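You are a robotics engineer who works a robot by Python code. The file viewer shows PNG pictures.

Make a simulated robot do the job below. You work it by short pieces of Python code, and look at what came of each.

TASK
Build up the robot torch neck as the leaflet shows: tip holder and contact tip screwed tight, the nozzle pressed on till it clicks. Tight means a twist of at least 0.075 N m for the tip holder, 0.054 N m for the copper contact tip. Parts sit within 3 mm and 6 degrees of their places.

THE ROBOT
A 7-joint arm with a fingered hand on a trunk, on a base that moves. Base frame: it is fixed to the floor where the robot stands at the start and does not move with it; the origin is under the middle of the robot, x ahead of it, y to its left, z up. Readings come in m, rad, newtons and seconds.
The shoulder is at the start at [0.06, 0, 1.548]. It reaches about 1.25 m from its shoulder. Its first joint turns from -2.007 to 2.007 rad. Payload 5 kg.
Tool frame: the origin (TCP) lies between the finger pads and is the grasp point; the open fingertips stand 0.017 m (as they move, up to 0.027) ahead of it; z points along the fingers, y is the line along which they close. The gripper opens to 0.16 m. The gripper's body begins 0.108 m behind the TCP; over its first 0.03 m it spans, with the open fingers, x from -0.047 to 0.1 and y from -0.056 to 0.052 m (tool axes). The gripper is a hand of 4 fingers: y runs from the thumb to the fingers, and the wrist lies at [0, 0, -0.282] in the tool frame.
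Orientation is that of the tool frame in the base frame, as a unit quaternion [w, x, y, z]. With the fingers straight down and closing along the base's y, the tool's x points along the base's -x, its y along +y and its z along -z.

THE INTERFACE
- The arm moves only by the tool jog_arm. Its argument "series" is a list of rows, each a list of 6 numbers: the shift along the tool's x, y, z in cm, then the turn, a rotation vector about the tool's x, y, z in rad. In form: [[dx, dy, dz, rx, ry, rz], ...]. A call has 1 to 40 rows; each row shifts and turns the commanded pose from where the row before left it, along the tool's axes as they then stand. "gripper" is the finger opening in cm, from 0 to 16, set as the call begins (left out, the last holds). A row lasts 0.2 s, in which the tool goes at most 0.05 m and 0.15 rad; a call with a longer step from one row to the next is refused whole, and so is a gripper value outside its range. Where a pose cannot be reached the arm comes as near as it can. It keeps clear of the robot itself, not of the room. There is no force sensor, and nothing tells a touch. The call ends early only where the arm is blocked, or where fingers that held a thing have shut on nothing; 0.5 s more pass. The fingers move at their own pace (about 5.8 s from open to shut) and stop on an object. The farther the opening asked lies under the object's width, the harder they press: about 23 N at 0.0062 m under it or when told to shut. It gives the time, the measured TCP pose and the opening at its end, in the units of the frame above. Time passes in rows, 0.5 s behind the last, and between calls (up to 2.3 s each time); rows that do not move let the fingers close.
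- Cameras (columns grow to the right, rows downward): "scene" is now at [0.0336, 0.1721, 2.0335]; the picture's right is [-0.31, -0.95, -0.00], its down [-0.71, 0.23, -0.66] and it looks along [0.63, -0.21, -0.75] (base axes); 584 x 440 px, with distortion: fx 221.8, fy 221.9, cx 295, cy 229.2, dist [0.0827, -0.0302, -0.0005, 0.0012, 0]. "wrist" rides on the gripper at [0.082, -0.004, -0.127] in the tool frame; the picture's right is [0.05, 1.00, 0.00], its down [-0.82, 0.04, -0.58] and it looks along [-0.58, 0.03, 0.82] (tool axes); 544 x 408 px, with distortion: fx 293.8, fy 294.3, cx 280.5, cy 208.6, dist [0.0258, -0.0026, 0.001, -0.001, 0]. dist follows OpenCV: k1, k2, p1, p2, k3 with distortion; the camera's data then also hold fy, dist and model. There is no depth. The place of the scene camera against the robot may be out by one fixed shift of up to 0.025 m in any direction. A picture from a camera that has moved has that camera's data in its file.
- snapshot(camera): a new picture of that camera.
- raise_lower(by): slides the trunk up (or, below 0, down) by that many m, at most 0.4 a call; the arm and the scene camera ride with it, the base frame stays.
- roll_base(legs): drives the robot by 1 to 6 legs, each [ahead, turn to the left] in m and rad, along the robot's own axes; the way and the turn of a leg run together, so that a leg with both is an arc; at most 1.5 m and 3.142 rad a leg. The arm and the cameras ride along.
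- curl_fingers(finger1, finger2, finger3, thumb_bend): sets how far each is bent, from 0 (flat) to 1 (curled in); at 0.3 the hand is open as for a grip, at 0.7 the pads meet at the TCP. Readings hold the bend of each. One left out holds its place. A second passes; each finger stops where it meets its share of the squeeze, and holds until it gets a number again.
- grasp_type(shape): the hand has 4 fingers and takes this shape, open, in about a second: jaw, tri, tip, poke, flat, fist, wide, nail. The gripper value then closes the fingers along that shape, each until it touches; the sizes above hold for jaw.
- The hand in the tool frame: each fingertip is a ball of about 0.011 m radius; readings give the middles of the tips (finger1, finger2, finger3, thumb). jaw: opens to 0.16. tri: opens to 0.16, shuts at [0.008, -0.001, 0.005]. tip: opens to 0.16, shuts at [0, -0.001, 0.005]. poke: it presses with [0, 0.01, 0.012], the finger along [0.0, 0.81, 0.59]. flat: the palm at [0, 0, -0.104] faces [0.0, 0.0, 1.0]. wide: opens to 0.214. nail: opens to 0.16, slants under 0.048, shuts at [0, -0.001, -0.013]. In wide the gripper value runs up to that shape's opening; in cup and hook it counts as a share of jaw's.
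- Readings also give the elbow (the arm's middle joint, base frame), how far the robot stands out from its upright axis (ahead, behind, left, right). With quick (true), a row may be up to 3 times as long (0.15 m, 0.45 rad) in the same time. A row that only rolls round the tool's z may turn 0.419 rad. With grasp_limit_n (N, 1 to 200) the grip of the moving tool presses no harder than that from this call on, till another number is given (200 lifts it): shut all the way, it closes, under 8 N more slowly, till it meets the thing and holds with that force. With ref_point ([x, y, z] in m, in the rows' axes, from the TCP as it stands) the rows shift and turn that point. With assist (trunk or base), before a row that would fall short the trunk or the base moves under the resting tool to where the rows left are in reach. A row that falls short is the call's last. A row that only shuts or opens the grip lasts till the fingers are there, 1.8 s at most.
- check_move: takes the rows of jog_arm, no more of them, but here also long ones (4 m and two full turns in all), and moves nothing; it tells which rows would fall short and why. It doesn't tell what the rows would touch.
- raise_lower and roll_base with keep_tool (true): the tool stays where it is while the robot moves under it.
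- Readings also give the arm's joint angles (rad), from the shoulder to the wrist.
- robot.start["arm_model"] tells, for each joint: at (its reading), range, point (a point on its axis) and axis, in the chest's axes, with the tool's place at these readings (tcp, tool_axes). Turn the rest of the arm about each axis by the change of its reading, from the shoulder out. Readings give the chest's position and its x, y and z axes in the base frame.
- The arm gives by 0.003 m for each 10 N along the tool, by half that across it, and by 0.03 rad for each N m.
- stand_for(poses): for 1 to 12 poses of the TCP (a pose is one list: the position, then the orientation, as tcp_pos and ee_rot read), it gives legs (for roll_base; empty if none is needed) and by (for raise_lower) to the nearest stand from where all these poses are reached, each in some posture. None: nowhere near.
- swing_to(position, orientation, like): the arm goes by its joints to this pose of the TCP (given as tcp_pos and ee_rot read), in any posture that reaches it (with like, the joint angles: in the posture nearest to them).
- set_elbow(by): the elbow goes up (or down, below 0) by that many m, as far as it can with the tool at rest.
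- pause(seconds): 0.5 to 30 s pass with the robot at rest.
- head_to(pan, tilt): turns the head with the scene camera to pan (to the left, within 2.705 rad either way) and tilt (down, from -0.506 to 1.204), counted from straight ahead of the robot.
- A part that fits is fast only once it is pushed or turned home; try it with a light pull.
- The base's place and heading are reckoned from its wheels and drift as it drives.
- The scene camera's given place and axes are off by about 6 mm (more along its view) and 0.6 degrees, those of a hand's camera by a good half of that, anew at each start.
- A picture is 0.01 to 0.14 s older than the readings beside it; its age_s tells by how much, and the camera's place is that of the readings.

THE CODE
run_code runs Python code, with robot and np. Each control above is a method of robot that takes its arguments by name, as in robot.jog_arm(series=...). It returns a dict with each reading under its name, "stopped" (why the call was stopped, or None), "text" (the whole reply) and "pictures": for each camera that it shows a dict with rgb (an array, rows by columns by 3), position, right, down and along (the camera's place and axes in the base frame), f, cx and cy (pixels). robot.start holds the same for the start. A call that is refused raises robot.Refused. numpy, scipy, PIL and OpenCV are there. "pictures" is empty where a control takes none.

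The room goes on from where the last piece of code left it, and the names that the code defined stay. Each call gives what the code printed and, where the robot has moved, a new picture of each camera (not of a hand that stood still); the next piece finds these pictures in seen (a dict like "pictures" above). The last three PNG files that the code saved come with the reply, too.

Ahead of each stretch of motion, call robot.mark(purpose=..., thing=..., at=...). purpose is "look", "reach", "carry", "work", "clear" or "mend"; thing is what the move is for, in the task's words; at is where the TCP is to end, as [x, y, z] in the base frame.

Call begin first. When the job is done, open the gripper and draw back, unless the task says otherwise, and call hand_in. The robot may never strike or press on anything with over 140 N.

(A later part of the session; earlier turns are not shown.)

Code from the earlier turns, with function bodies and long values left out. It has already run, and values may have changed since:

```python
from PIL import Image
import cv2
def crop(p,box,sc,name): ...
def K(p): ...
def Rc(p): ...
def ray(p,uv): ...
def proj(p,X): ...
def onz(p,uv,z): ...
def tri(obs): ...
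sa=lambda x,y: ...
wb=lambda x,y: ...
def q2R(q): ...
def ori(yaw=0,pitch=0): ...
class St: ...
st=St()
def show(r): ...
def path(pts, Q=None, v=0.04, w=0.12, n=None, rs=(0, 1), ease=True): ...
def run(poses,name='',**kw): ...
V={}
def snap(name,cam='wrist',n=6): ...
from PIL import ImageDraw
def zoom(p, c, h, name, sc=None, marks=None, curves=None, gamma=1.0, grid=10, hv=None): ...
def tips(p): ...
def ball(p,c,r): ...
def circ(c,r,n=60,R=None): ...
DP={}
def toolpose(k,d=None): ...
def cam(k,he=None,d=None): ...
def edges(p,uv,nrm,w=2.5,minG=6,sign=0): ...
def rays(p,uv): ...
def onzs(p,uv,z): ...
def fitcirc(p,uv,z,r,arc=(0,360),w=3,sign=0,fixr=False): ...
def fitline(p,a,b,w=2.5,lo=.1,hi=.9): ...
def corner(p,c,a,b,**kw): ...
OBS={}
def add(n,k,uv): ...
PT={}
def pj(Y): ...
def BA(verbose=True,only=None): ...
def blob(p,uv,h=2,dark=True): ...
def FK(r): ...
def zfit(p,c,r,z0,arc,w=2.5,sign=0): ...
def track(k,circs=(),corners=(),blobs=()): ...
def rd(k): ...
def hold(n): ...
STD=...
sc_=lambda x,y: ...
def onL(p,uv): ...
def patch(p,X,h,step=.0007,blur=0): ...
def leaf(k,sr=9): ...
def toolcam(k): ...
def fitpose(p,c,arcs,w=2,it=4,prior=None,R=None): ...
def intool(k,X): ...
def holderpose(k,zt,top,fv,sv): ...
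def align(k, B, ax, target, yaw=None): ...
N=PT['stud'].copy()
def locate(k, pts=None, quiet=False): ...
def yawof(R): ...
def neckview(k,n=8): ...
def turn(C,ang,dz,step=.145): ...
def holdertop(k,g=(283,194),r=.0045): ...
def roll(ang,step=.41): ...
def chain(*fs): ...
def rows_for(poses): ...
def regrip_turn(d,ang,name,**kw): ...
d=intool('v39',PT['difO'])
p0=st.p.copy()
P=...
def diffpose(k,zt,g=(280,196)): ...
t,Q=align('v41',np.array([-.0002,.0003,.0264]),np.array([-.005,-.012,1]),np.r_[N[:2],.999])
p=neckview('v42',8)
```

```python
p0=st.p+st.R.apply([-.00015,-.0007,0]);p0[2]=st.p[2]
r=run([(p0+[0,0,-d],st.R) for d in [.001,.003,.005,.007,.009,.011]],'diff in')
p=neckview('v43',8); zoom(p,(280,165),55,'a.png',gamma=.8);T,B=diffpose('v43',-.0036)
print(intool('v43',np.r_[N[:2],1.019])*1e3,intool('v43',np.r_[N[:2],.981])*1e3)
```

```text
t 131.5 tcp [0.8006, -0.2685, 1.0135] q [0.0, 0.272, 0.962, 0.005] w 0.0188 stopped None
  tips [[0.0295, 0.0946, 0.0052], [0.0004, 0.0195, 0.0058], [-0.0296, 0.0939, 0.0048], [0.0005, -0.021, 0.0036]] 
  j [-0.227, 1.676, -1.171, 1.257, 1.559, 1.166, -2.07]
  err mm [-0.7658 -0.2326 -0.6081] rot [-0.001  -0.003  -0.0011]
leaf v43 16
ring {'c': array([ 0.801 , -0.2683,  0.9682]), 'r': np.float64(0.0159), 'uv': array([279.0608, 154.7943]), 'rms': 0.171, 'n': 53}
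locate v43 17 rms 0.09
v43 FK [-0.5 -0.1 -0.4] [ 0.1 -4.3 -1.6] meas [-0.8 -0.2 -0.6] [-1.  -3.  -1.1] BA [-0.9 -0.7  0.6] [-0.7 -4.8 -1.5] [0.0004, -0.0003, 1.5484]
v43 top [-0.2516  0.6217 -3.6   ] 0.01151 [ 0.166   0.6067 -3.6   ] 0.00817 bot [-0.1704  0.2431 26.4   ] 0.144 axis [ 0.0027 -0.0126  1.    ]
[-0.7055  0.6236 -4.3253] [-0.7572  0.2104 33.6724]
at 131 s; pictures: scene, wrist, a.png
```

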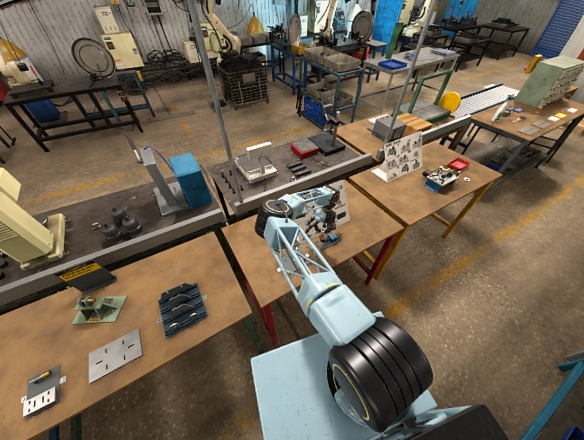

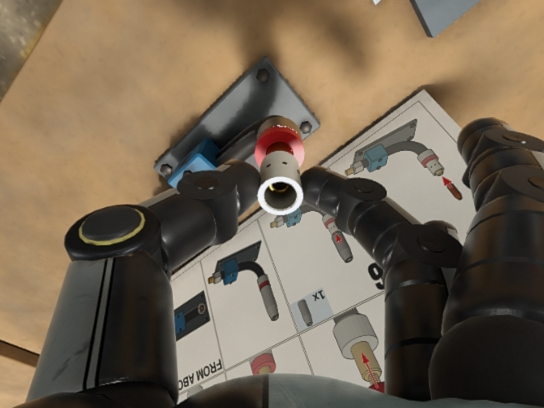

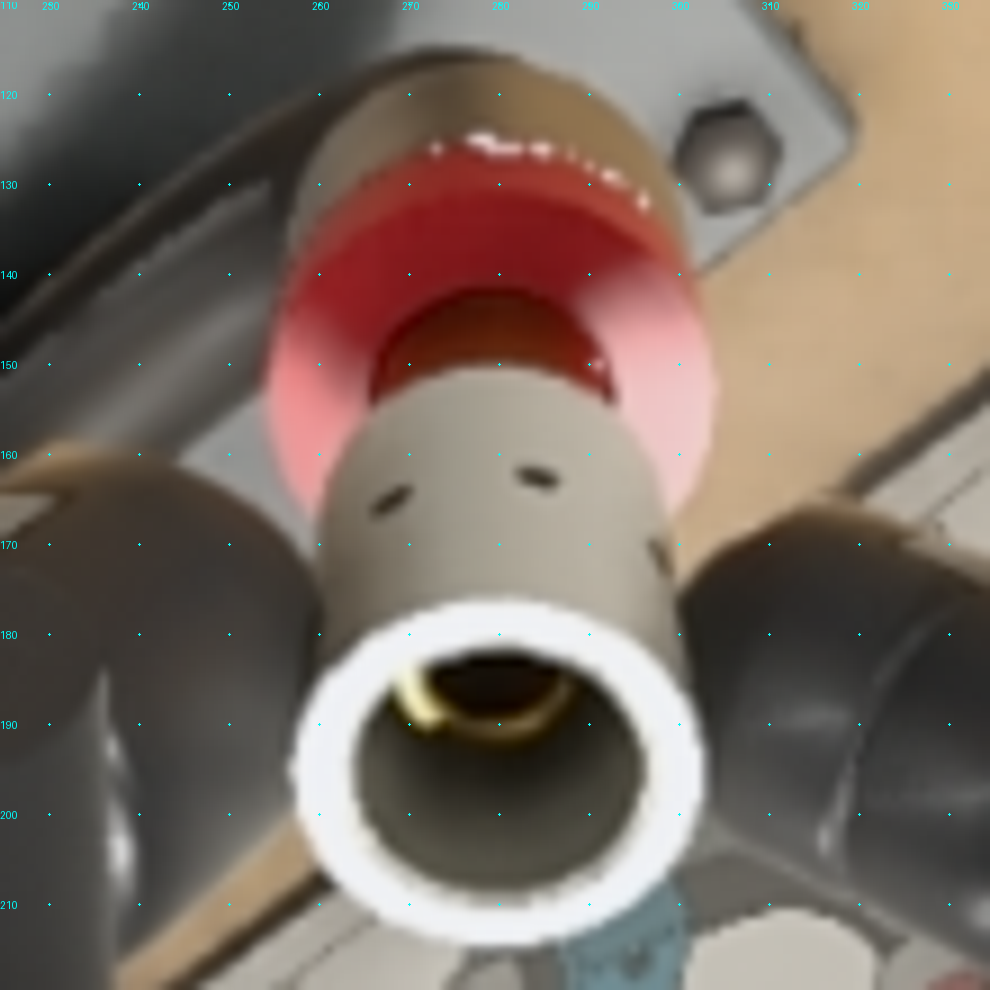

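```python
p0=st.p+st.R.apply([-.0003,0,0]);p0[2]=st.p[2]
r=run([(p0+[0,0,-d],st.R) for d in [.003,.006,.009,.012,.015,.018,.020,.0215]],'diff seat')
p=snap('v44',n=8);leaf('v44');locate('v44'); p=cam('v44'); zoom(p,(280,175),45,'a.png',gamma=.8);T,B=diffpose('v44',-.0036)
print(intool('v44',PT['ringN'])*1e3)
```

```text
t 133.4 tcp [0.8004, -0.2686, 0.9932] q [0.001, 0.272, 0.962, 0.006] w 0.0189 stopped None
  tips [[0.0295, 0.0946, 0.0052], [0.0004, 0.0195, 0.0058], [-0.0296, 0.0939, 0.0048], [0.0005, -0.021, 0.0036]] 
  j [-0.218, 1.705, -1.166, 1.229, 1.574, 1.152, -2.061]
  err mm [-1.2216 -0.1758  0.5919] rot [ 0.0004 -0.0054 -0.0011]
leaf v44 13
locate v44 13 rms 0.03
v44 FK [-0.6 -0.5  0.5] [-1.2 -3.7 -0.9] meas [-1.2 -0.2  0.6] [ 0.4 -5.4 -1.1] BA [-0.6 -1.1  1.7] [-0.7 -6.4 -1.2] [0.0001, -0.0002, 1.5486]
v44 top [-0.2839  0.5742 -3.6   ] 0.01153 [-0.0021  0.5253 -3.6   ] 0.00863 bot [-0.0428  0.2874 26.4   ] 0.063 axis [ 0.008  -0.0096  1.    ]
[-0.0852  0.3092 26.1819]
at 133 s; pictures: scene, wrist, a.png
```

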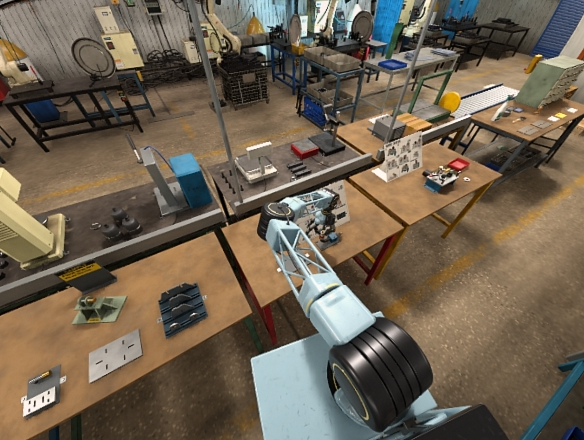

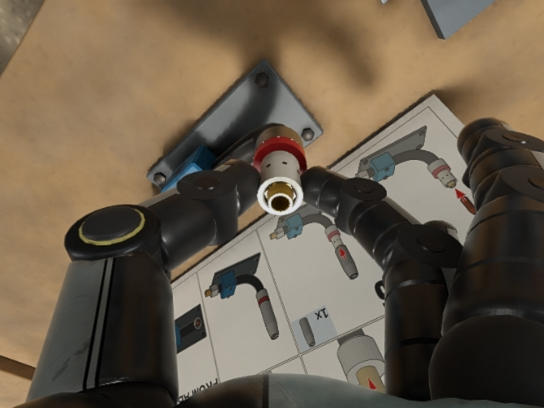

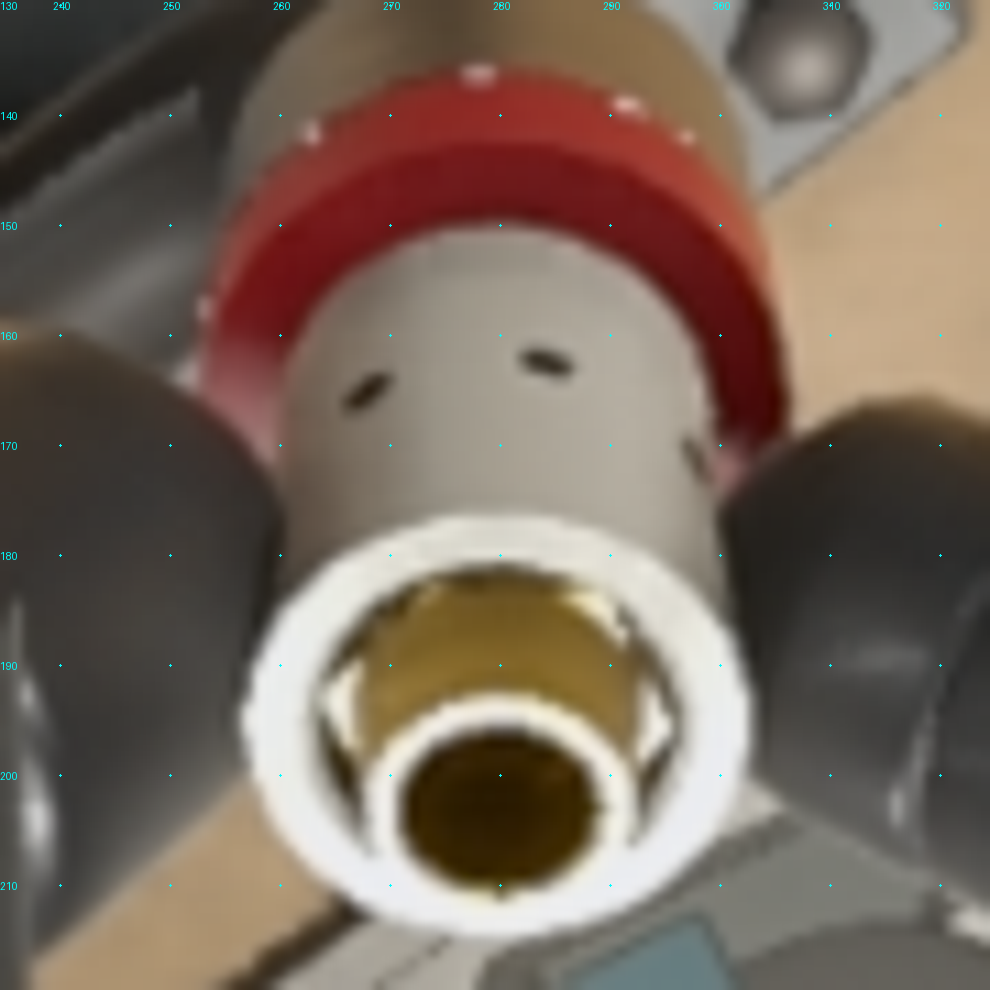

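```python
def side(k,C,z0,z1,hw,sc=12000,gamma=.7):
    # picture resampled on the upright plane through C that faces the camera
    p=cam(k); d=np.r_[C[:2]-p['position'][:2],0];d/=np.linalg.norm(d); a=np.array([d[1],-d[0],0])
    xs=np.arange(-hw,hw,1/sc);zs=np.arange(z1,z0,-1/sc); G=np.r_[C[:2],0]+xs[None,:,None]*a+zs[:,None,None]*np.array([0,0,1.])
    uv=pj((G-p['position'])@Rc(p)).astype(np.float32); o=cv2.remap(p['f32'],uv[...,0],uv[...,1],cv2.INTER_CUBIC)
    im=Image.fromarray((255*(np.clip(o,0,255)/255)**gamma).astype(np.uint8)); dr=ImageDraw.Draw(im)
    for z in np.arange(np.ceil(z0*200)/200,z1,.005):
        dr.text((0,(z1-z)*sc-5),'%.3f'%z,fill=(0,255,255))
        for x in np.arange(-.02,.021,.005): X,Y=(x+hw)*sc,(z1-z)*sc; dr.ellipse((X-1,Y-1,X+1,Y+1),fill=(0,255,255))
    el=np.degrees(np.arctan2(p['position'][2]-(z0+z1)/2,np.linalg.norm(C[:2]-p['position'][:2]))); dr.text((50,0),k+' el %.0f'%el,fill=(255,255,0)); return im
def row(ims,name):
    im=Image.new('RGB',(sum(i.width for i in ims),max(i.height for i in ims)));x=0
    for i in ims: im.paste(i,(x,0));x+=i.width
    im.save(name)
row([side(k,PT['tiptop'],.855,.92,.014) for k in ['v1','v4','v8','v27','v33']],'a.png')
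row([side(k,PT['nozI'],.845,.965,.022,sc=7000) for k in ['v1','v8','v20','v38']],'b.png')
row([zoom(V['v33'],(25,45),25,None,sc=10),zoom(V['v36'],(318,312),25,None,sc=10).rotate(180),zoom(V['v30'],(55,125),35,None,sc=8).rotate(180)],'c.png')
print(PT['tiptop'],PT['nozI'])
```

```text
[ 0.7131 -0.1244  0.9076] [ 0.7761 -0.0848  0.9467]
at 133 s; pictures: a.png, b.png, c.png
```

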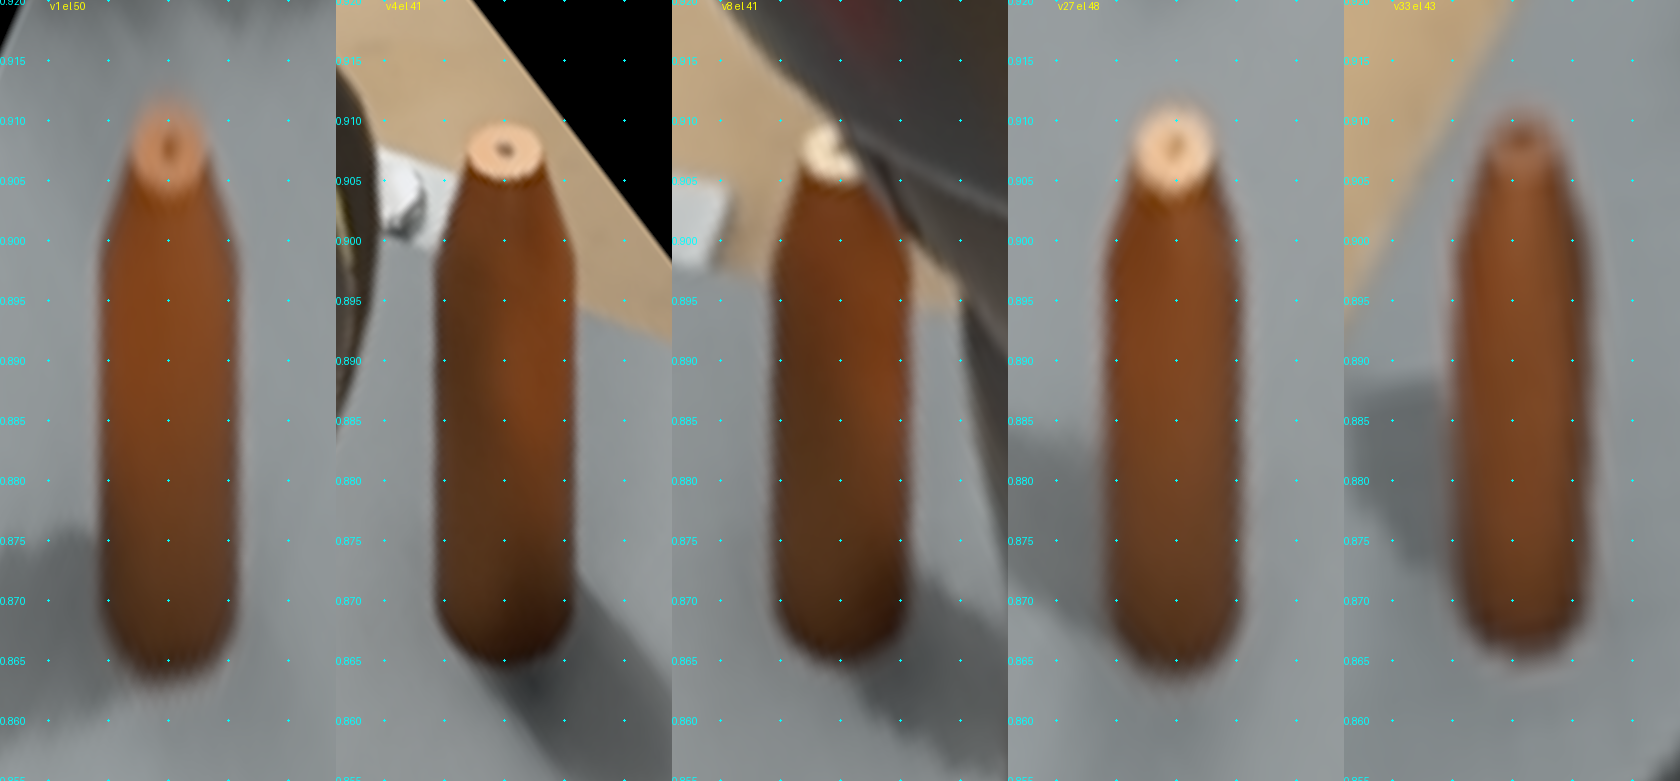

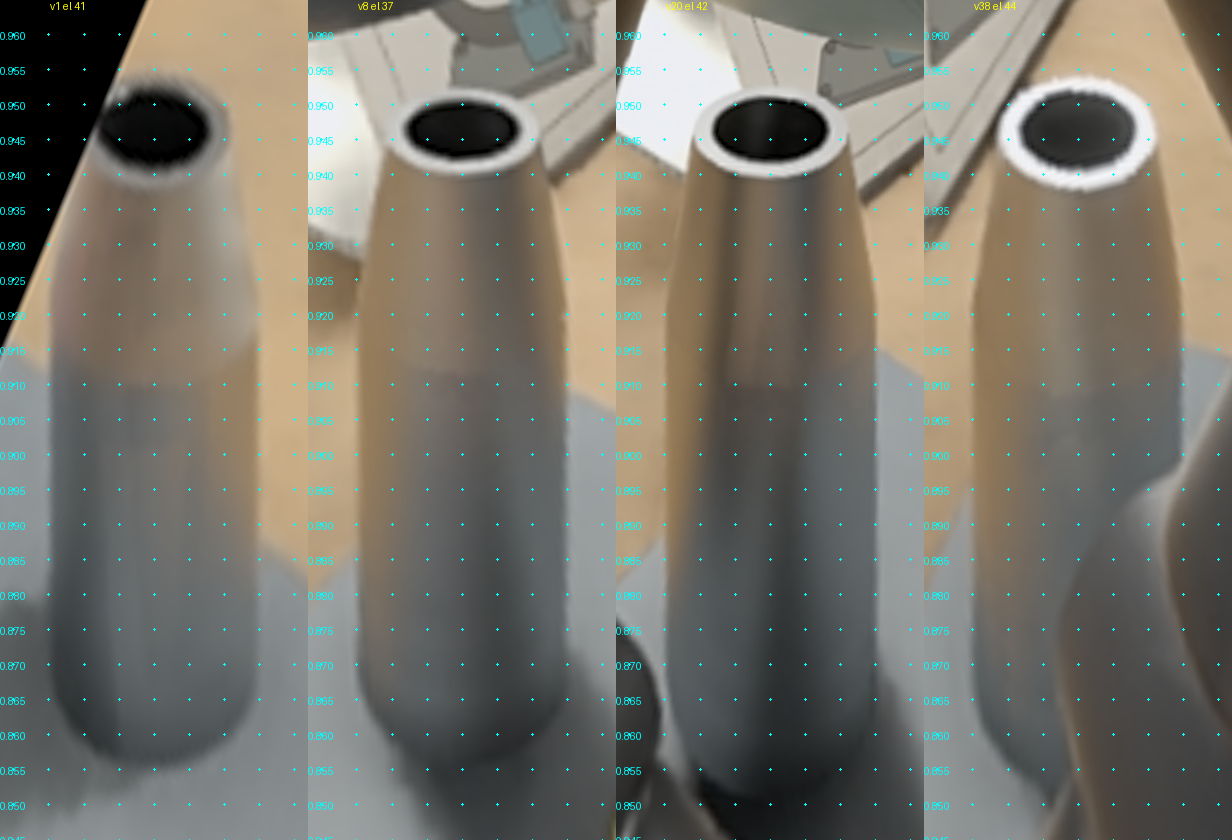

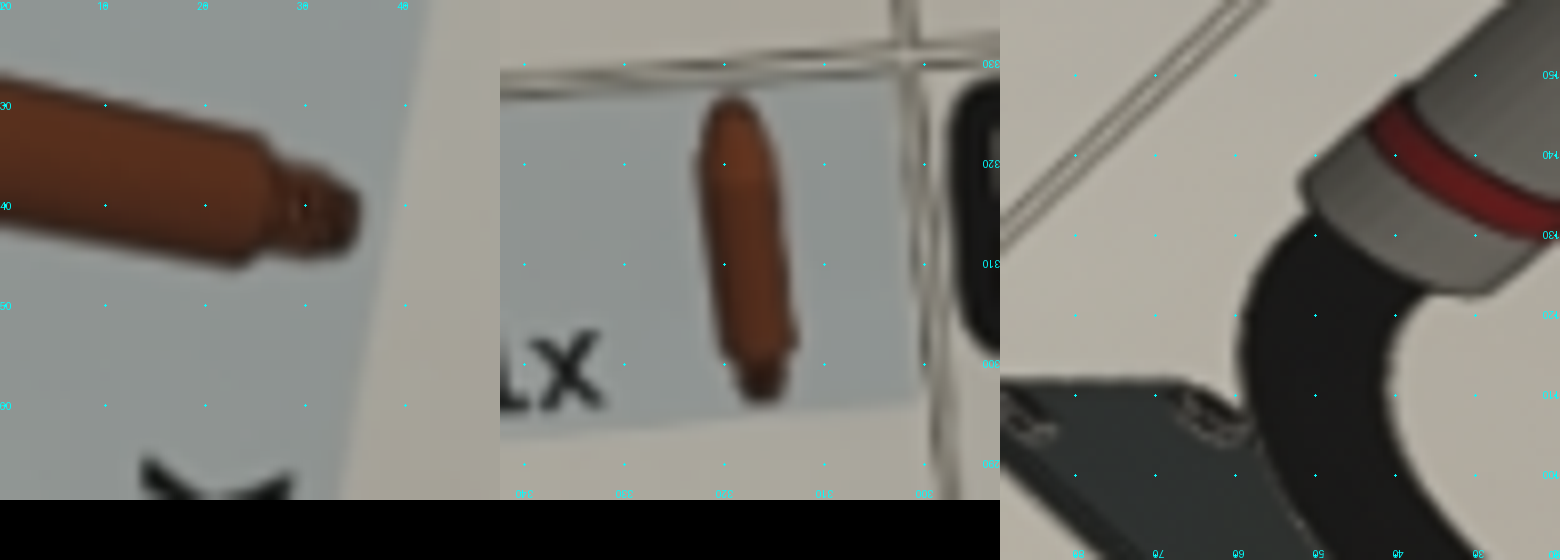

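```python
Tp=PT['tiptop'].copy()
robot.mark(purpose='clear',thing='gas diffuser',at=[N[0],N[1],1.04])
p0=st.p.copy()
r=run(hold(1),'release',gripper=3.2,grasp_limit_n=200)
robot.mark(purpose='reach',thing='contact tip',at=[Tp[0],Tp[1],0.894])
P=path([p0+[0,0,.045],p0+[-.015,.02,.07],[Tp[0],Tp[1]-.01,1.03],[Tp[0],Tp[1],.98],[Tp[0],Tp[1],.936]],ori(.2,0),rs=(.15,.85),v=.03)
print(len(P),robot.check_move(series=rows_for(P))['text'])
r=run(P,'over tip')
p=snap('v45',n=8); zoom(p,(280,170),50,'a.png',gamma=.7)
track('v45',[('nozI',.008,1)],[('plFR','plFL',.3,'plBR',.2)],['tiptop']); locate('v45'); print(intool('v45',PT['tiptop'])*1e3)
```

```text
t 134.9 tcp [0.8009, -0.2687, 0.9932] q [0.001, 0.273, 0.962, 0.005] w 0.0313 stopped None
  tips [[0.0304, 0.1216, -0.0121], [0.0003, 0.0266, 0.0058], [-0.0304, 0.1225, -0.0135], [0.0001, -0.029, 0.0045]] 
  j [-0.216, 1.705, -1.166, 1.227, 1.574, 1.152, -2.061]
  err mm [-0.7216 -0.2758  0.5919] rot [-0.0016 -0.0049 -0.0031]
13 every row is in reach
fingertips at the last pose, as now bent (base frame): [[0.659, -0.01, 0.948], [0.708, -0.099, 0.93], [0.718, 0.002, 0.949], [0.718, -0.152, 0.932]]
t 137.9 tcp [0.7128, -0.1231, 0.9353] q [-0.002, -0.099, 0.995, 0.0] w 0.0314 stopped None
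  tips [[0.0295, 0.125, -0.0147], [0.0003, 0.0266, 0.0058], [-0.0297, 0.1254, -0.0153], [0.0001, -0.029, 0.0045]] 
  j [-0.525, 1.719, -1.045, 1.562, 1.735, 1.054, -2.89]
  err mm [-0.257   1.2734 -0.7   ] rot [-0.0004  0.004  -0.0017]
nozI {'c': array([ 0.7757, -0.0836,  0.9467]), 'r': np.float64(0.00819), 'uv': array([315.3786, 299.2217]), 'rms': 0.12, 'n': 60}
plFR [233.8736 104.5841] [2.1534 0.5711]
tiptop [279.1214 167.6925] [2.3691 0.5993]
locate v45 3 rms 0.08
v45 FK [-0.3  0.8 -0.1] [ 3.   3.  -1.4] meas [-0.3  1.3 -0.7] [-0.4  4.  -1.7] BA [-0.4 -0.2 -0.3] [-0.   3.4 -1.7] [0.0003, -0.0, 1.5477]
[-0.5445  0.0469 28.123 ]
at 138 s; pictures: scene, wrist, a.png
```

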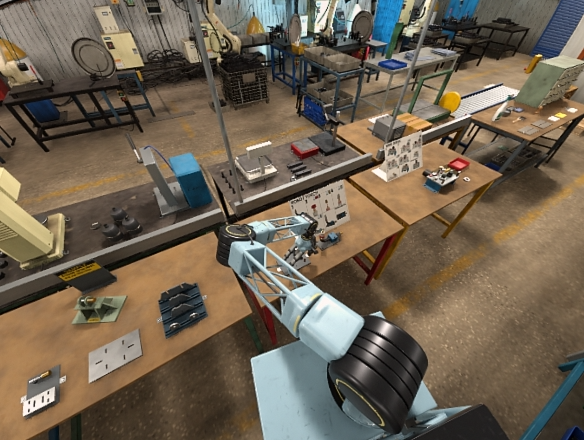

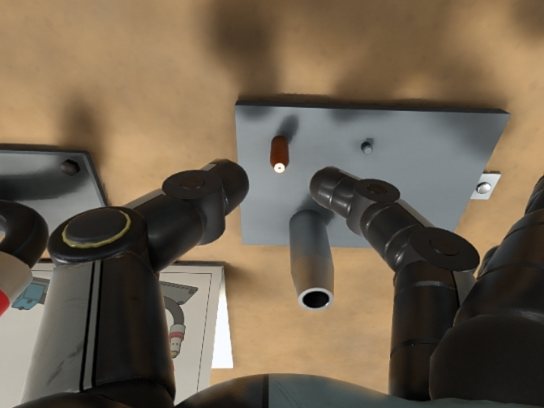

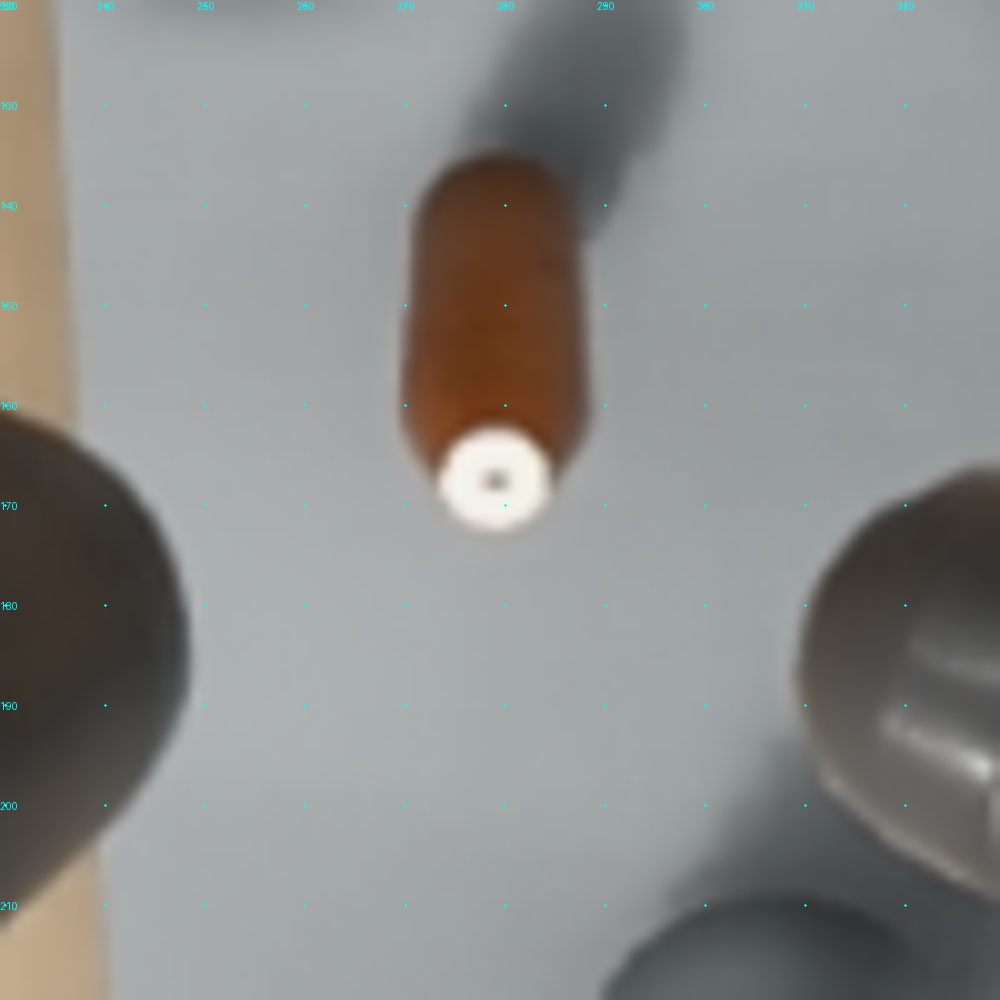

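```python
t=st.p+st.R.apply([-.0005,0,0]); t[2]=.8955
r=run(path([t+[0,0,.02],t],ori(.08,0),v=.014),'tip down',gripper=2.0)
p=snap('v46',n=6); track('v46',[('nozI',.008,1)],[('plFR','plFL',.3,'plBR',.15)],['tiptop']); locate('v46'); d=intool('v46',PT['tiptop']-[0,0,.018]);print(d*1e3); zoom(p,(280,185),40,'b.png',gamma=.6)
if np.hypot(*d[:2])<.002:
    t=st.p+st.R.apply([d[0],d[1]-.0002,0])
    r=run([(t,st.R),(t,st.R)],'tip close',gripper=0,grasp_limit_n=7)
    p=snap('v47',n=8); zoom(p,(280,185),40,'a.png',gamma=.6)
```

```text
t 139.2 tcp [0.7121, -0.1258, 0.8945] q [-0.001, -0.039, 0.999, -0.001] w 0.0187 stopped None
  tips [[0.0298, 0.1236, -0.0149], [0.0003, 0.02, 0.006], [-0.0297, 0.1254, -0.0153], [-0.0003, -0.0221, 0.0033]] 
  j [-0.504, 1.766, -1.012, 1.503, 1.759, 1.009, -2.759]
  err mm [-1.447  -1.5259 -1.    ] rot [-0.0021  0.0019 -0.002 ]
nozI {'c': array([ 0.7718, -0.0868,  0.9467]), 'r': np.float64(0.00801), 'uv': array([340.94  , 360.1238]), 'rms': 0.13, 'n': 60}
plFR [221.0382 133.0994] [-0.8704 -1.6636]
tiptop [284.2288 210.5348] [3.0568 2.115 ]
locate v46 3 rms 1.85
v46 FK [-1.   0.  -0.2] [-0.7 -0.6 -1.5] meas [-1.4 -1.5 -1. ] [-2.1  1.9 -2. ] BA [-1.6 -1.2  0.6] [  2.5 -12.3  -0.5] [-0.001, 0.0002, 1.5476]
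[-1.1073  1.0167  6.5627]
t 140.1 tcp [0.7133, -0.123, 0.8959] q [-0.001, -0.039, 0.999, -0.001] w 0.0075 stopped None
  tips [[0.0303, 0.1253, -0.016], [-0.0007, 0.0138, 0.0071], [-0.0304, 0.124, -0.0153], [-0.0004, -0.0186, 0.0038]] 
  j [-0.504, 1.765, -1.012, 1.503, 1.756, 1.009, -2.756]
  err mm [-1.2855  0.3715  0.4   ] rot [-0.0021  0.0019 -0.002 ]
at 140 s; pictures: scene, wrist, b.png, a.png
```

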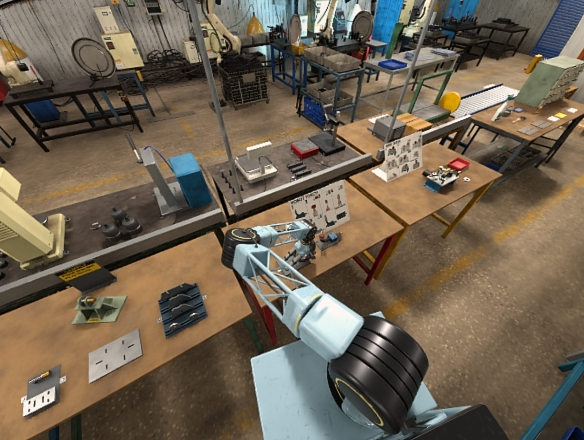

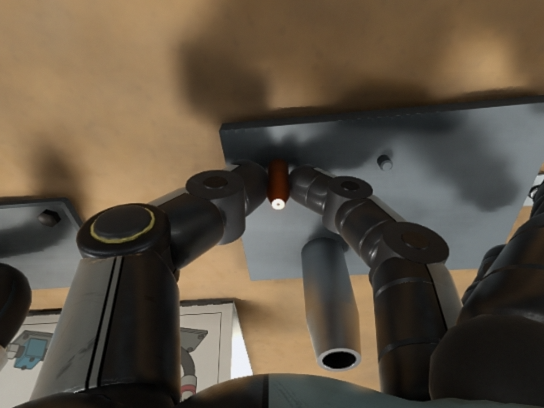

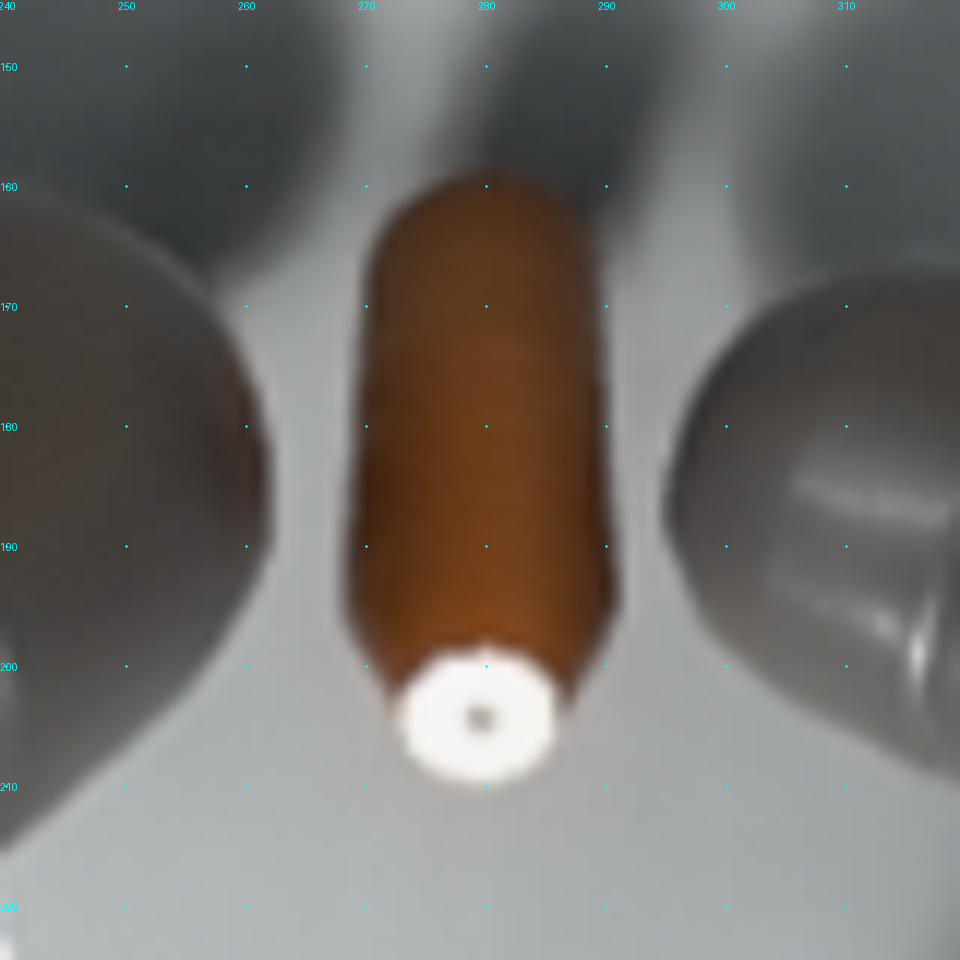

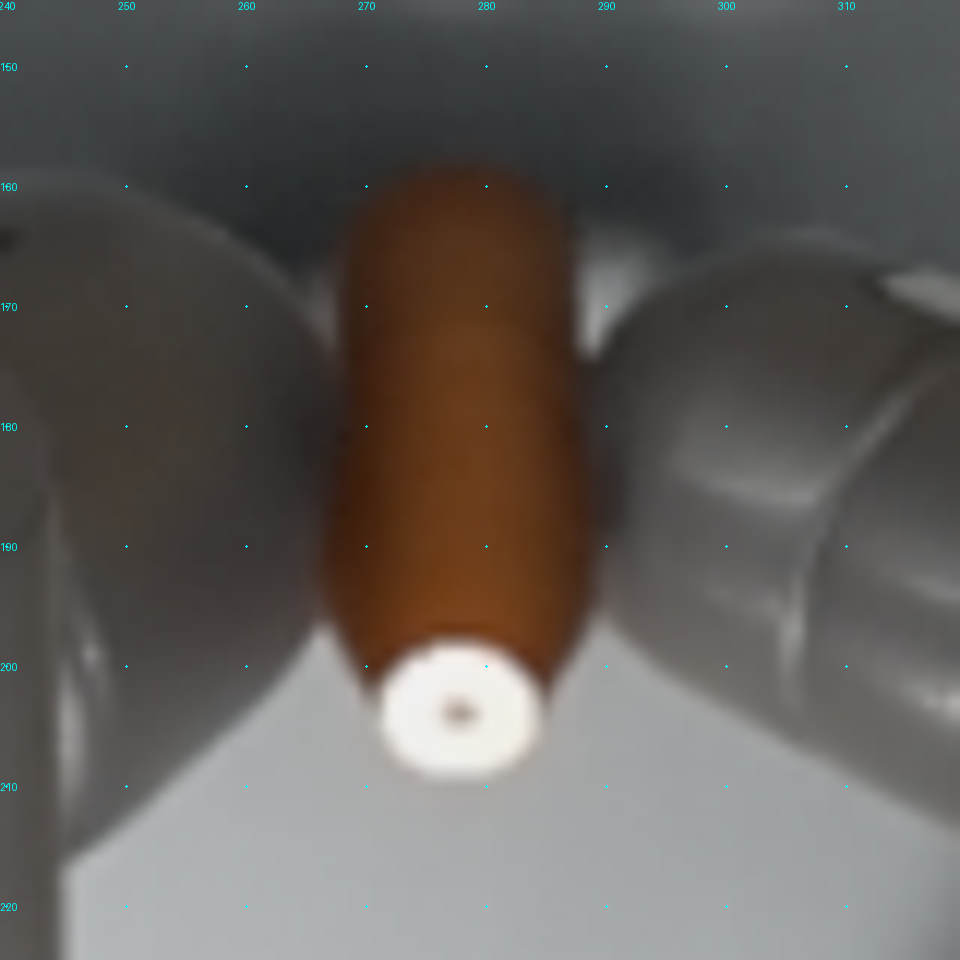

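```python
for k,uv in [('v46',(279.5,204.3)),('v47',(277.9,203.9))]:
    add('tiptop',k,blob(V[k],uv,1))
DP.pop('v46');locate('v46');track('v46',[('nozI',.008,1)],[('plFR','plFL',.3,'plBR',.15),('plBR','plFR',.15,'plBL',.2)]);locate('v46')
locate('v47');track('v47',[('nozI',.008,1)]);locate('v47');track('v47',[('nozI',.008,1)],[('plFR','plFL',.3,'plBR',.15),('plBR','plFR',.15,'plBL',.2)]);locate('v47')
for k in ['v46','v47']: print(intool(k,PT['tiptop'])*1e3,intool(k,PT['tiptop']-[0,0,.0375])*1e3)
def tippose(k,zt,g=(278,204)):
    p=toolcam(k); T=onz(p,blob(p,g,2),zt); c=fitcirc(p,proj(p,T+[0,0,.0375])[0],zt+.0375,.0059,arc=(-85,85),w=2.5,fixr=True)
    print(k,'top',T*1e3,'shoulder',c['c']*1e3,c['rms'],c['n'],'axis',(c['c']-T)/.0375); return T,c['c']
for k in ['v46','v47']: tippose(k,intool(k,PT['tiptop'])[2],OBS['tiptop'][k])
```

```text
locate v46 3 rms 0.32
v46 FK [-1.   0.  -0.2] [-0.7 -0.6 -1.5] meas [-1.4 -1.5 -1. ] [-2.1  1.9 -2. ] BA [-1.2 -0.7  1.3] [-2.2  4.5 -3.9] [-0.001, 0.0002, 1.5476]
nozI {'c': array([ 0.7761, -0.0848,  0.9467]), 'r': np.float64(0.00821), 'uv': array([340.9475, 360.1178]), 'rms': 0.141, 'n': 60}
plFR [220.4812 131.0629] [-0.5252 -1.6464]
plBR [251.2333 281.0494] [-1.4666 -0.4417]
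locate v46 4 rms 0.21
v46 FK [-1.   0.  -0.2] [-0.7 -0.6 -1.5] meas [-1.4 -1.5 -1. ] [-2.1  1.9 -2. ] BA [-0.2 -0.5  0.5] [1.3 2.1 0.8] [-0.001, 0.0002, 1.5476]
locate v47 1 rms 0.02
v47 FK [-2.2 -0.9  0.3] [-1.3  0.8 -2.9] meas [-1.3  0.4  0.4] [-2.1  1.9 -2. ] BA [-1.1 -0.6  0.4] [-2.   1.9 -2. ] [-0.0011, 0.0004, 1.5476]
nozI {'c': array([ 0.7757, -0.0853,  0.9467]), 'r': np.float64(0.00819), 'uv': array([338.6966, 359.8436]), 'rms': 0.131, 'n': 60}
locate v47 2 rms 0.1
v47 FK [-2.2 -0.9  0.3] [-1.3  0.8 -2.9] meas [-1.3  0.4  0.4] [-2.1  1.9 -2. ] BA [-1.4 -0.6  0.9] [-2.8  1.5 -0.2] [-0.0011, 0.0004, 1.5476]
nozI {'c': array([ 0.7761, -0.0849,  0.9467]), 'r': np.float64(0.00823), 'uv': array([338.6982, 359.8439]), 'rms': 0.131, 'n': 60}
plFR [218.0953 130.2031] [-1.1591 -0.8405]
plBR [249.8405 280.6217] [-1.2341 -0.0425]
locate v47 4 rms 0.25
v47 FK [-2.2 -0.9  0.3] [-1.3  0.8 -2.9] meas [-1.3  0.4  0.4] [-2.1  1.9 -2. ] BA [-0.9 -0.3  0.3] [2.9 0.6 2.5] [-0.0011, 0.0004, 1.5476]
[  0.3026   0.4402 -11.5428] [ 0.2263  0.3862 25.9571]
[  0.6628  -0.6028 -11.7297] [ 0.65   -0.7141 25.7702]
v46 top [  0.2429   0.4252 -11.5428] shoulder [ 0.2299  0.5885 25.9572] 0.126 40 axis [-0.0003  0.0044  1.    ]
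v47 top [  0.5294  -0.3407 -11.7297] shoulder [ 2.6005 -0.691  25.7703] 0.0 1 axis [ 0.0552 -0.0093  1.    ]
at 140 s; pictures: none, as the robot has not moved
```

```python
robot.mark(purpose='carry',thing='contact tip',at=[N[0],N[1],1.035])
p0=st.p.copy()
P=chain(lambda:[(p0+[0,0,d],st.R) for d in [.002,.006,.012]],lambda:path([p0+[0,0,.08],p0+[0.005,-0.01,.18],[N[0]-.01,N[1]+.015,1.088],[N[0],N[1],1.07],[N[0],N[1],1.052]],ori(.05,0),v=.028))
r=run(P,'tip carry')
p=neckview('v48',10); zoom(p,(280,160),55,'a.png',gamma=.8)
T,B=tippose('v48',-.0116)
print(intool('v48',np.r_[N[:2],1.005])*1e3,intool('v48',np.r_[N[:2],1.05])*1e3)
```

```text
t 144.2 tcp [0.7991, -0.2695, 1.0517] q [-0.002, -0.023, 1.0, 0.001] w 0.0087 stopped None
  tips [[0.0302, 0.0946, 0.0037], [0.0003, 0.0132, 0.0057], [-0.0296, 0.0949, 0.0047], [-0.0007, -0.0165, 0.0039]] 
  j [-0.251, 1.646, -1.208, 1.299, 1.543, 1.203, -2.672]
  err mm [-2.3027 -0.6229 -0.3   ] rot [ 0.0019  0.004  -0.004 ]
leaf v48 12
ring {'c': array([ 0.8007, -0.2689,  0.9682]), 'r': np.float64(0.01596), 'uv': array([279.6439, 134.9186]), 'rms': 0.179, 'n': 55}
locate v48 12 rms 0.12
v48 FK [-2.5 -0.1 -3.6] [-0.3  3.5 -4.9] meas [-2.3 -0.6 -0.3] [ 1.9  4.  -4. ] BA [-1.7 -0.6 -0.1] [ 0.4  2.9 -4.2] [0.0003, -0.0005, 1.5512]
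v48 top [ -0.2913   0.1158 -11.6   ] shoulder [-0.1577 -1.2144 25.9   ] 0.316 57 axis [ 0.0036 -0.0355  1.    ]
[-1.8997  0.5154 46.8956] [-1.7693  0.5411  1.8957]
at 144 s; pictures: scene, wrist, a.png
```

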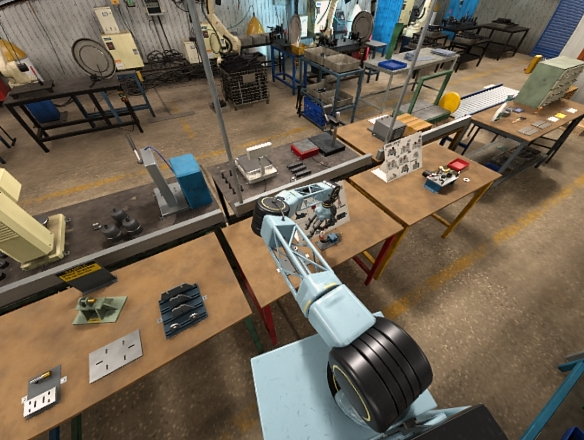

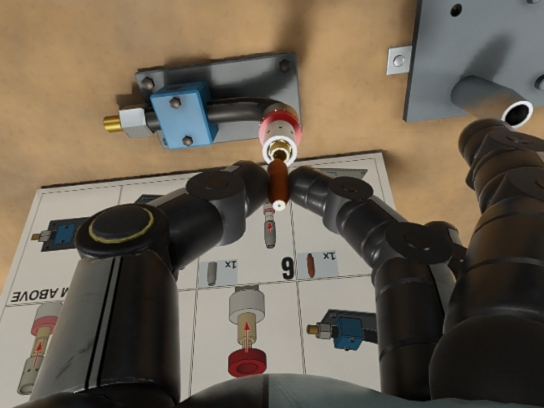

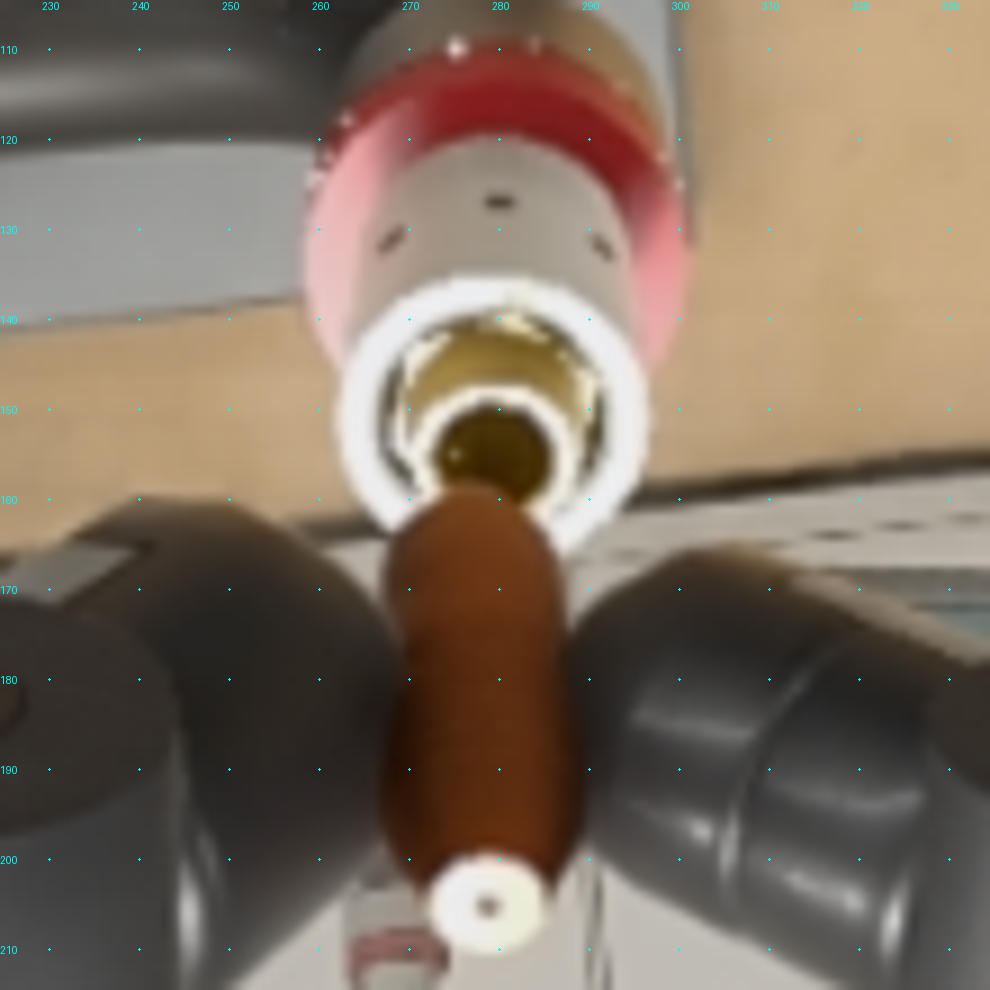

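```python
p=cam('v48')
f=fitcirc(p,proj(p,np.r_[N[:2],1.0049])[0],1.0049,.0045,w=1.5,sign=1,arc=(70,290));print(f,intool('v48',f['c'])*1e3)
f2=fitcirc(p,proj(p,np.r_[N[:2],.998])[0],.998,.0116,w=1.5,sign=-1,arc=(70,290));print(f2)
tc=toolcam('v48'); zt=-.0126; T=onz(tc,blob(tc,(278.8,205.2),1),zt);print(T)
ims=[]
for ax in [np.array([0,-.033,1]),np.array([-.025,-.033,1])]:
    cv=[proj(tc,circ(T+ax*h,r_)) for h,r_ in [(0,.0033),(.0095,.0059),(.0375,.0059),(.0465,.0034)]]
    ims.append(zoom(tc,(278,180),20,None,hv=32,sc=16,curves=cv,gamma=.7))
tc=toolcam('v46');T6=intool('v46',PT['tiptop']); ims.append(zoom(tc,(278,180),20,None,hv=32,sc=16,gamma=.7,curves=[proj(tc,circ(T6+np.array([0,0,h]),r_)) for h,r_ in [(0,.0033),(.0095,.0059),(.0375,.0059)]]))
row(ims,'a.png')
```

```text
{'c': array([ 0.8012, -0.2692,  1.0049]), 'r': np.float64(0.00443), 'uv': array([279.3752, 155.6415]), 'rms': 0.065, 'n': 60} [-1.6917  0.247  46.996 ]
{'c': array([ 0.8016, -0.2692,  0.998 ]), 'r': np.float64(0.0116), 'uv': array([279.3194, 151.8152]), 'rms': 0.097, 'n': 59}
[ 0.0004  0.0001 -0.0126]
at 144 s; pictures: a.png
```

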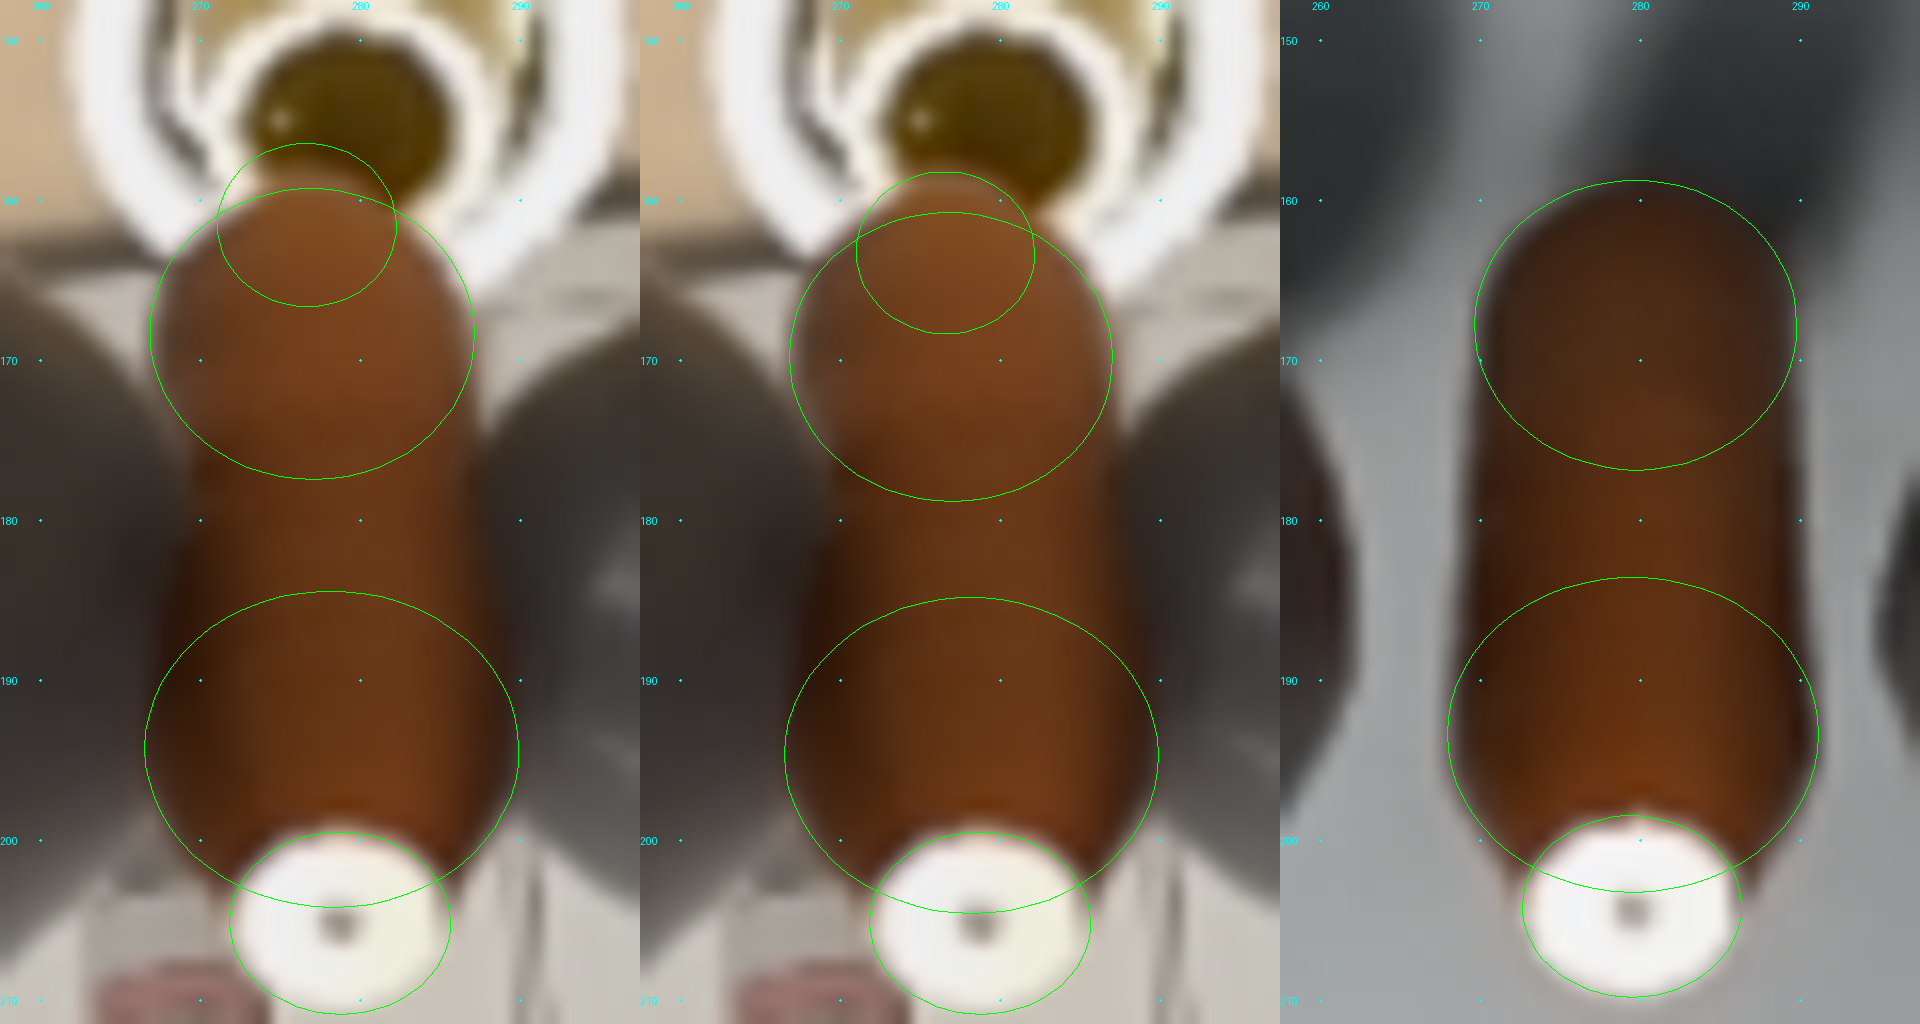

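```python
NA=np.array([0.8013,-0.2691])
ax=np.array([-.010,-.028,1]); E=T+ax*.0455
t,Q=align('v48',E,ax,np.r_[NA,1.0072])
r=run(path([t+[0,0,.007],t],Q,n=4,rs=(0,.7)),'tip over')
def neck2(k,n=8):
    p=neckview(k,n); a=np.degrees(yawof(st.R))+180
    f=fitcirc(p,proj(p,PT['difN'])[0],.998,.0116,w=2,sign=-1,arc=(a-105,a+105));print('dif',f); add('difN',k,f['uv']); locate(k,quiet=True); return cam(k)
PT['difN']=f2['c']
p=neck2('v49'); tc=toolcam('v49'); T=onz(tc,blob(tc,(278.8,205.2),2),zt)
print(T*1e3,(T+ax*.0455)*1e3,intool('v49',np.r_[NA,1.005])*1e3,intool('v49',np.r_[NA,1.05])*1e3)
zoom(tc,(278,170),45,'a.png',gamma=.8,curves=[proj(tc,circ(T+ax*h,r_)) for h,r_ in [(.0375,.0059),(.0455,.0032)]])
```

```text
t 145.2 tcp [0.8013, -0.2674, 1.0392] q [-0.005, -0.023, 1.0, 0.012] w 0.0087 stopped None
  tips [[0.0302, 0.0946, 0.0037], [0.0003, 0.0132, 0.0057], [-0.0296, 0.0949, 0.0047], [0.0003, -0.0168, 0.0031]] 
  j [-0.227, 1.653, -1.19, 1.264, 1.539, 1.21, -2.663]
  err mm [-1.9966  0.7996 -1.0187] rot [-0.0033  0.0023 -0.004 ]
leaf v49 13
ring {'c': array([ 0.7996, -0.2678,  0.9682]), 'r': np.float64(0.01576), 'uv': array([276.4558, 137.2749]), 'rms': 0.173, 'n': 48}
locate v49 13 rms 0.11
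v49 FK [-2.1  0.2 -3.2] [-1.9  1.4 -5.3] meas [-2.   0.8 -1. ] [-3.3  2.3 -4. ] BA [-1.  -0.4  0.6] [-3.3  0.4 -4.5] [0.0003, -0.0005, 1.5511]
dif {'c': array([ 0.8018, -0.269 ,  0.998 ]), 'r': np.float64(0.01152), 'uv': array([276.9138, 155.5907]), 'rms': 0.089, 'n': 55}
[  0.3966   0.0818 -12.6   ] [-0.0584 -1.1922 32.9   ] [ 0.7019 -1.206  35.7489] [ 1.0027 -0.1042 -9.2366]
at 145 s; pictures: scene, wrist, a.png
```

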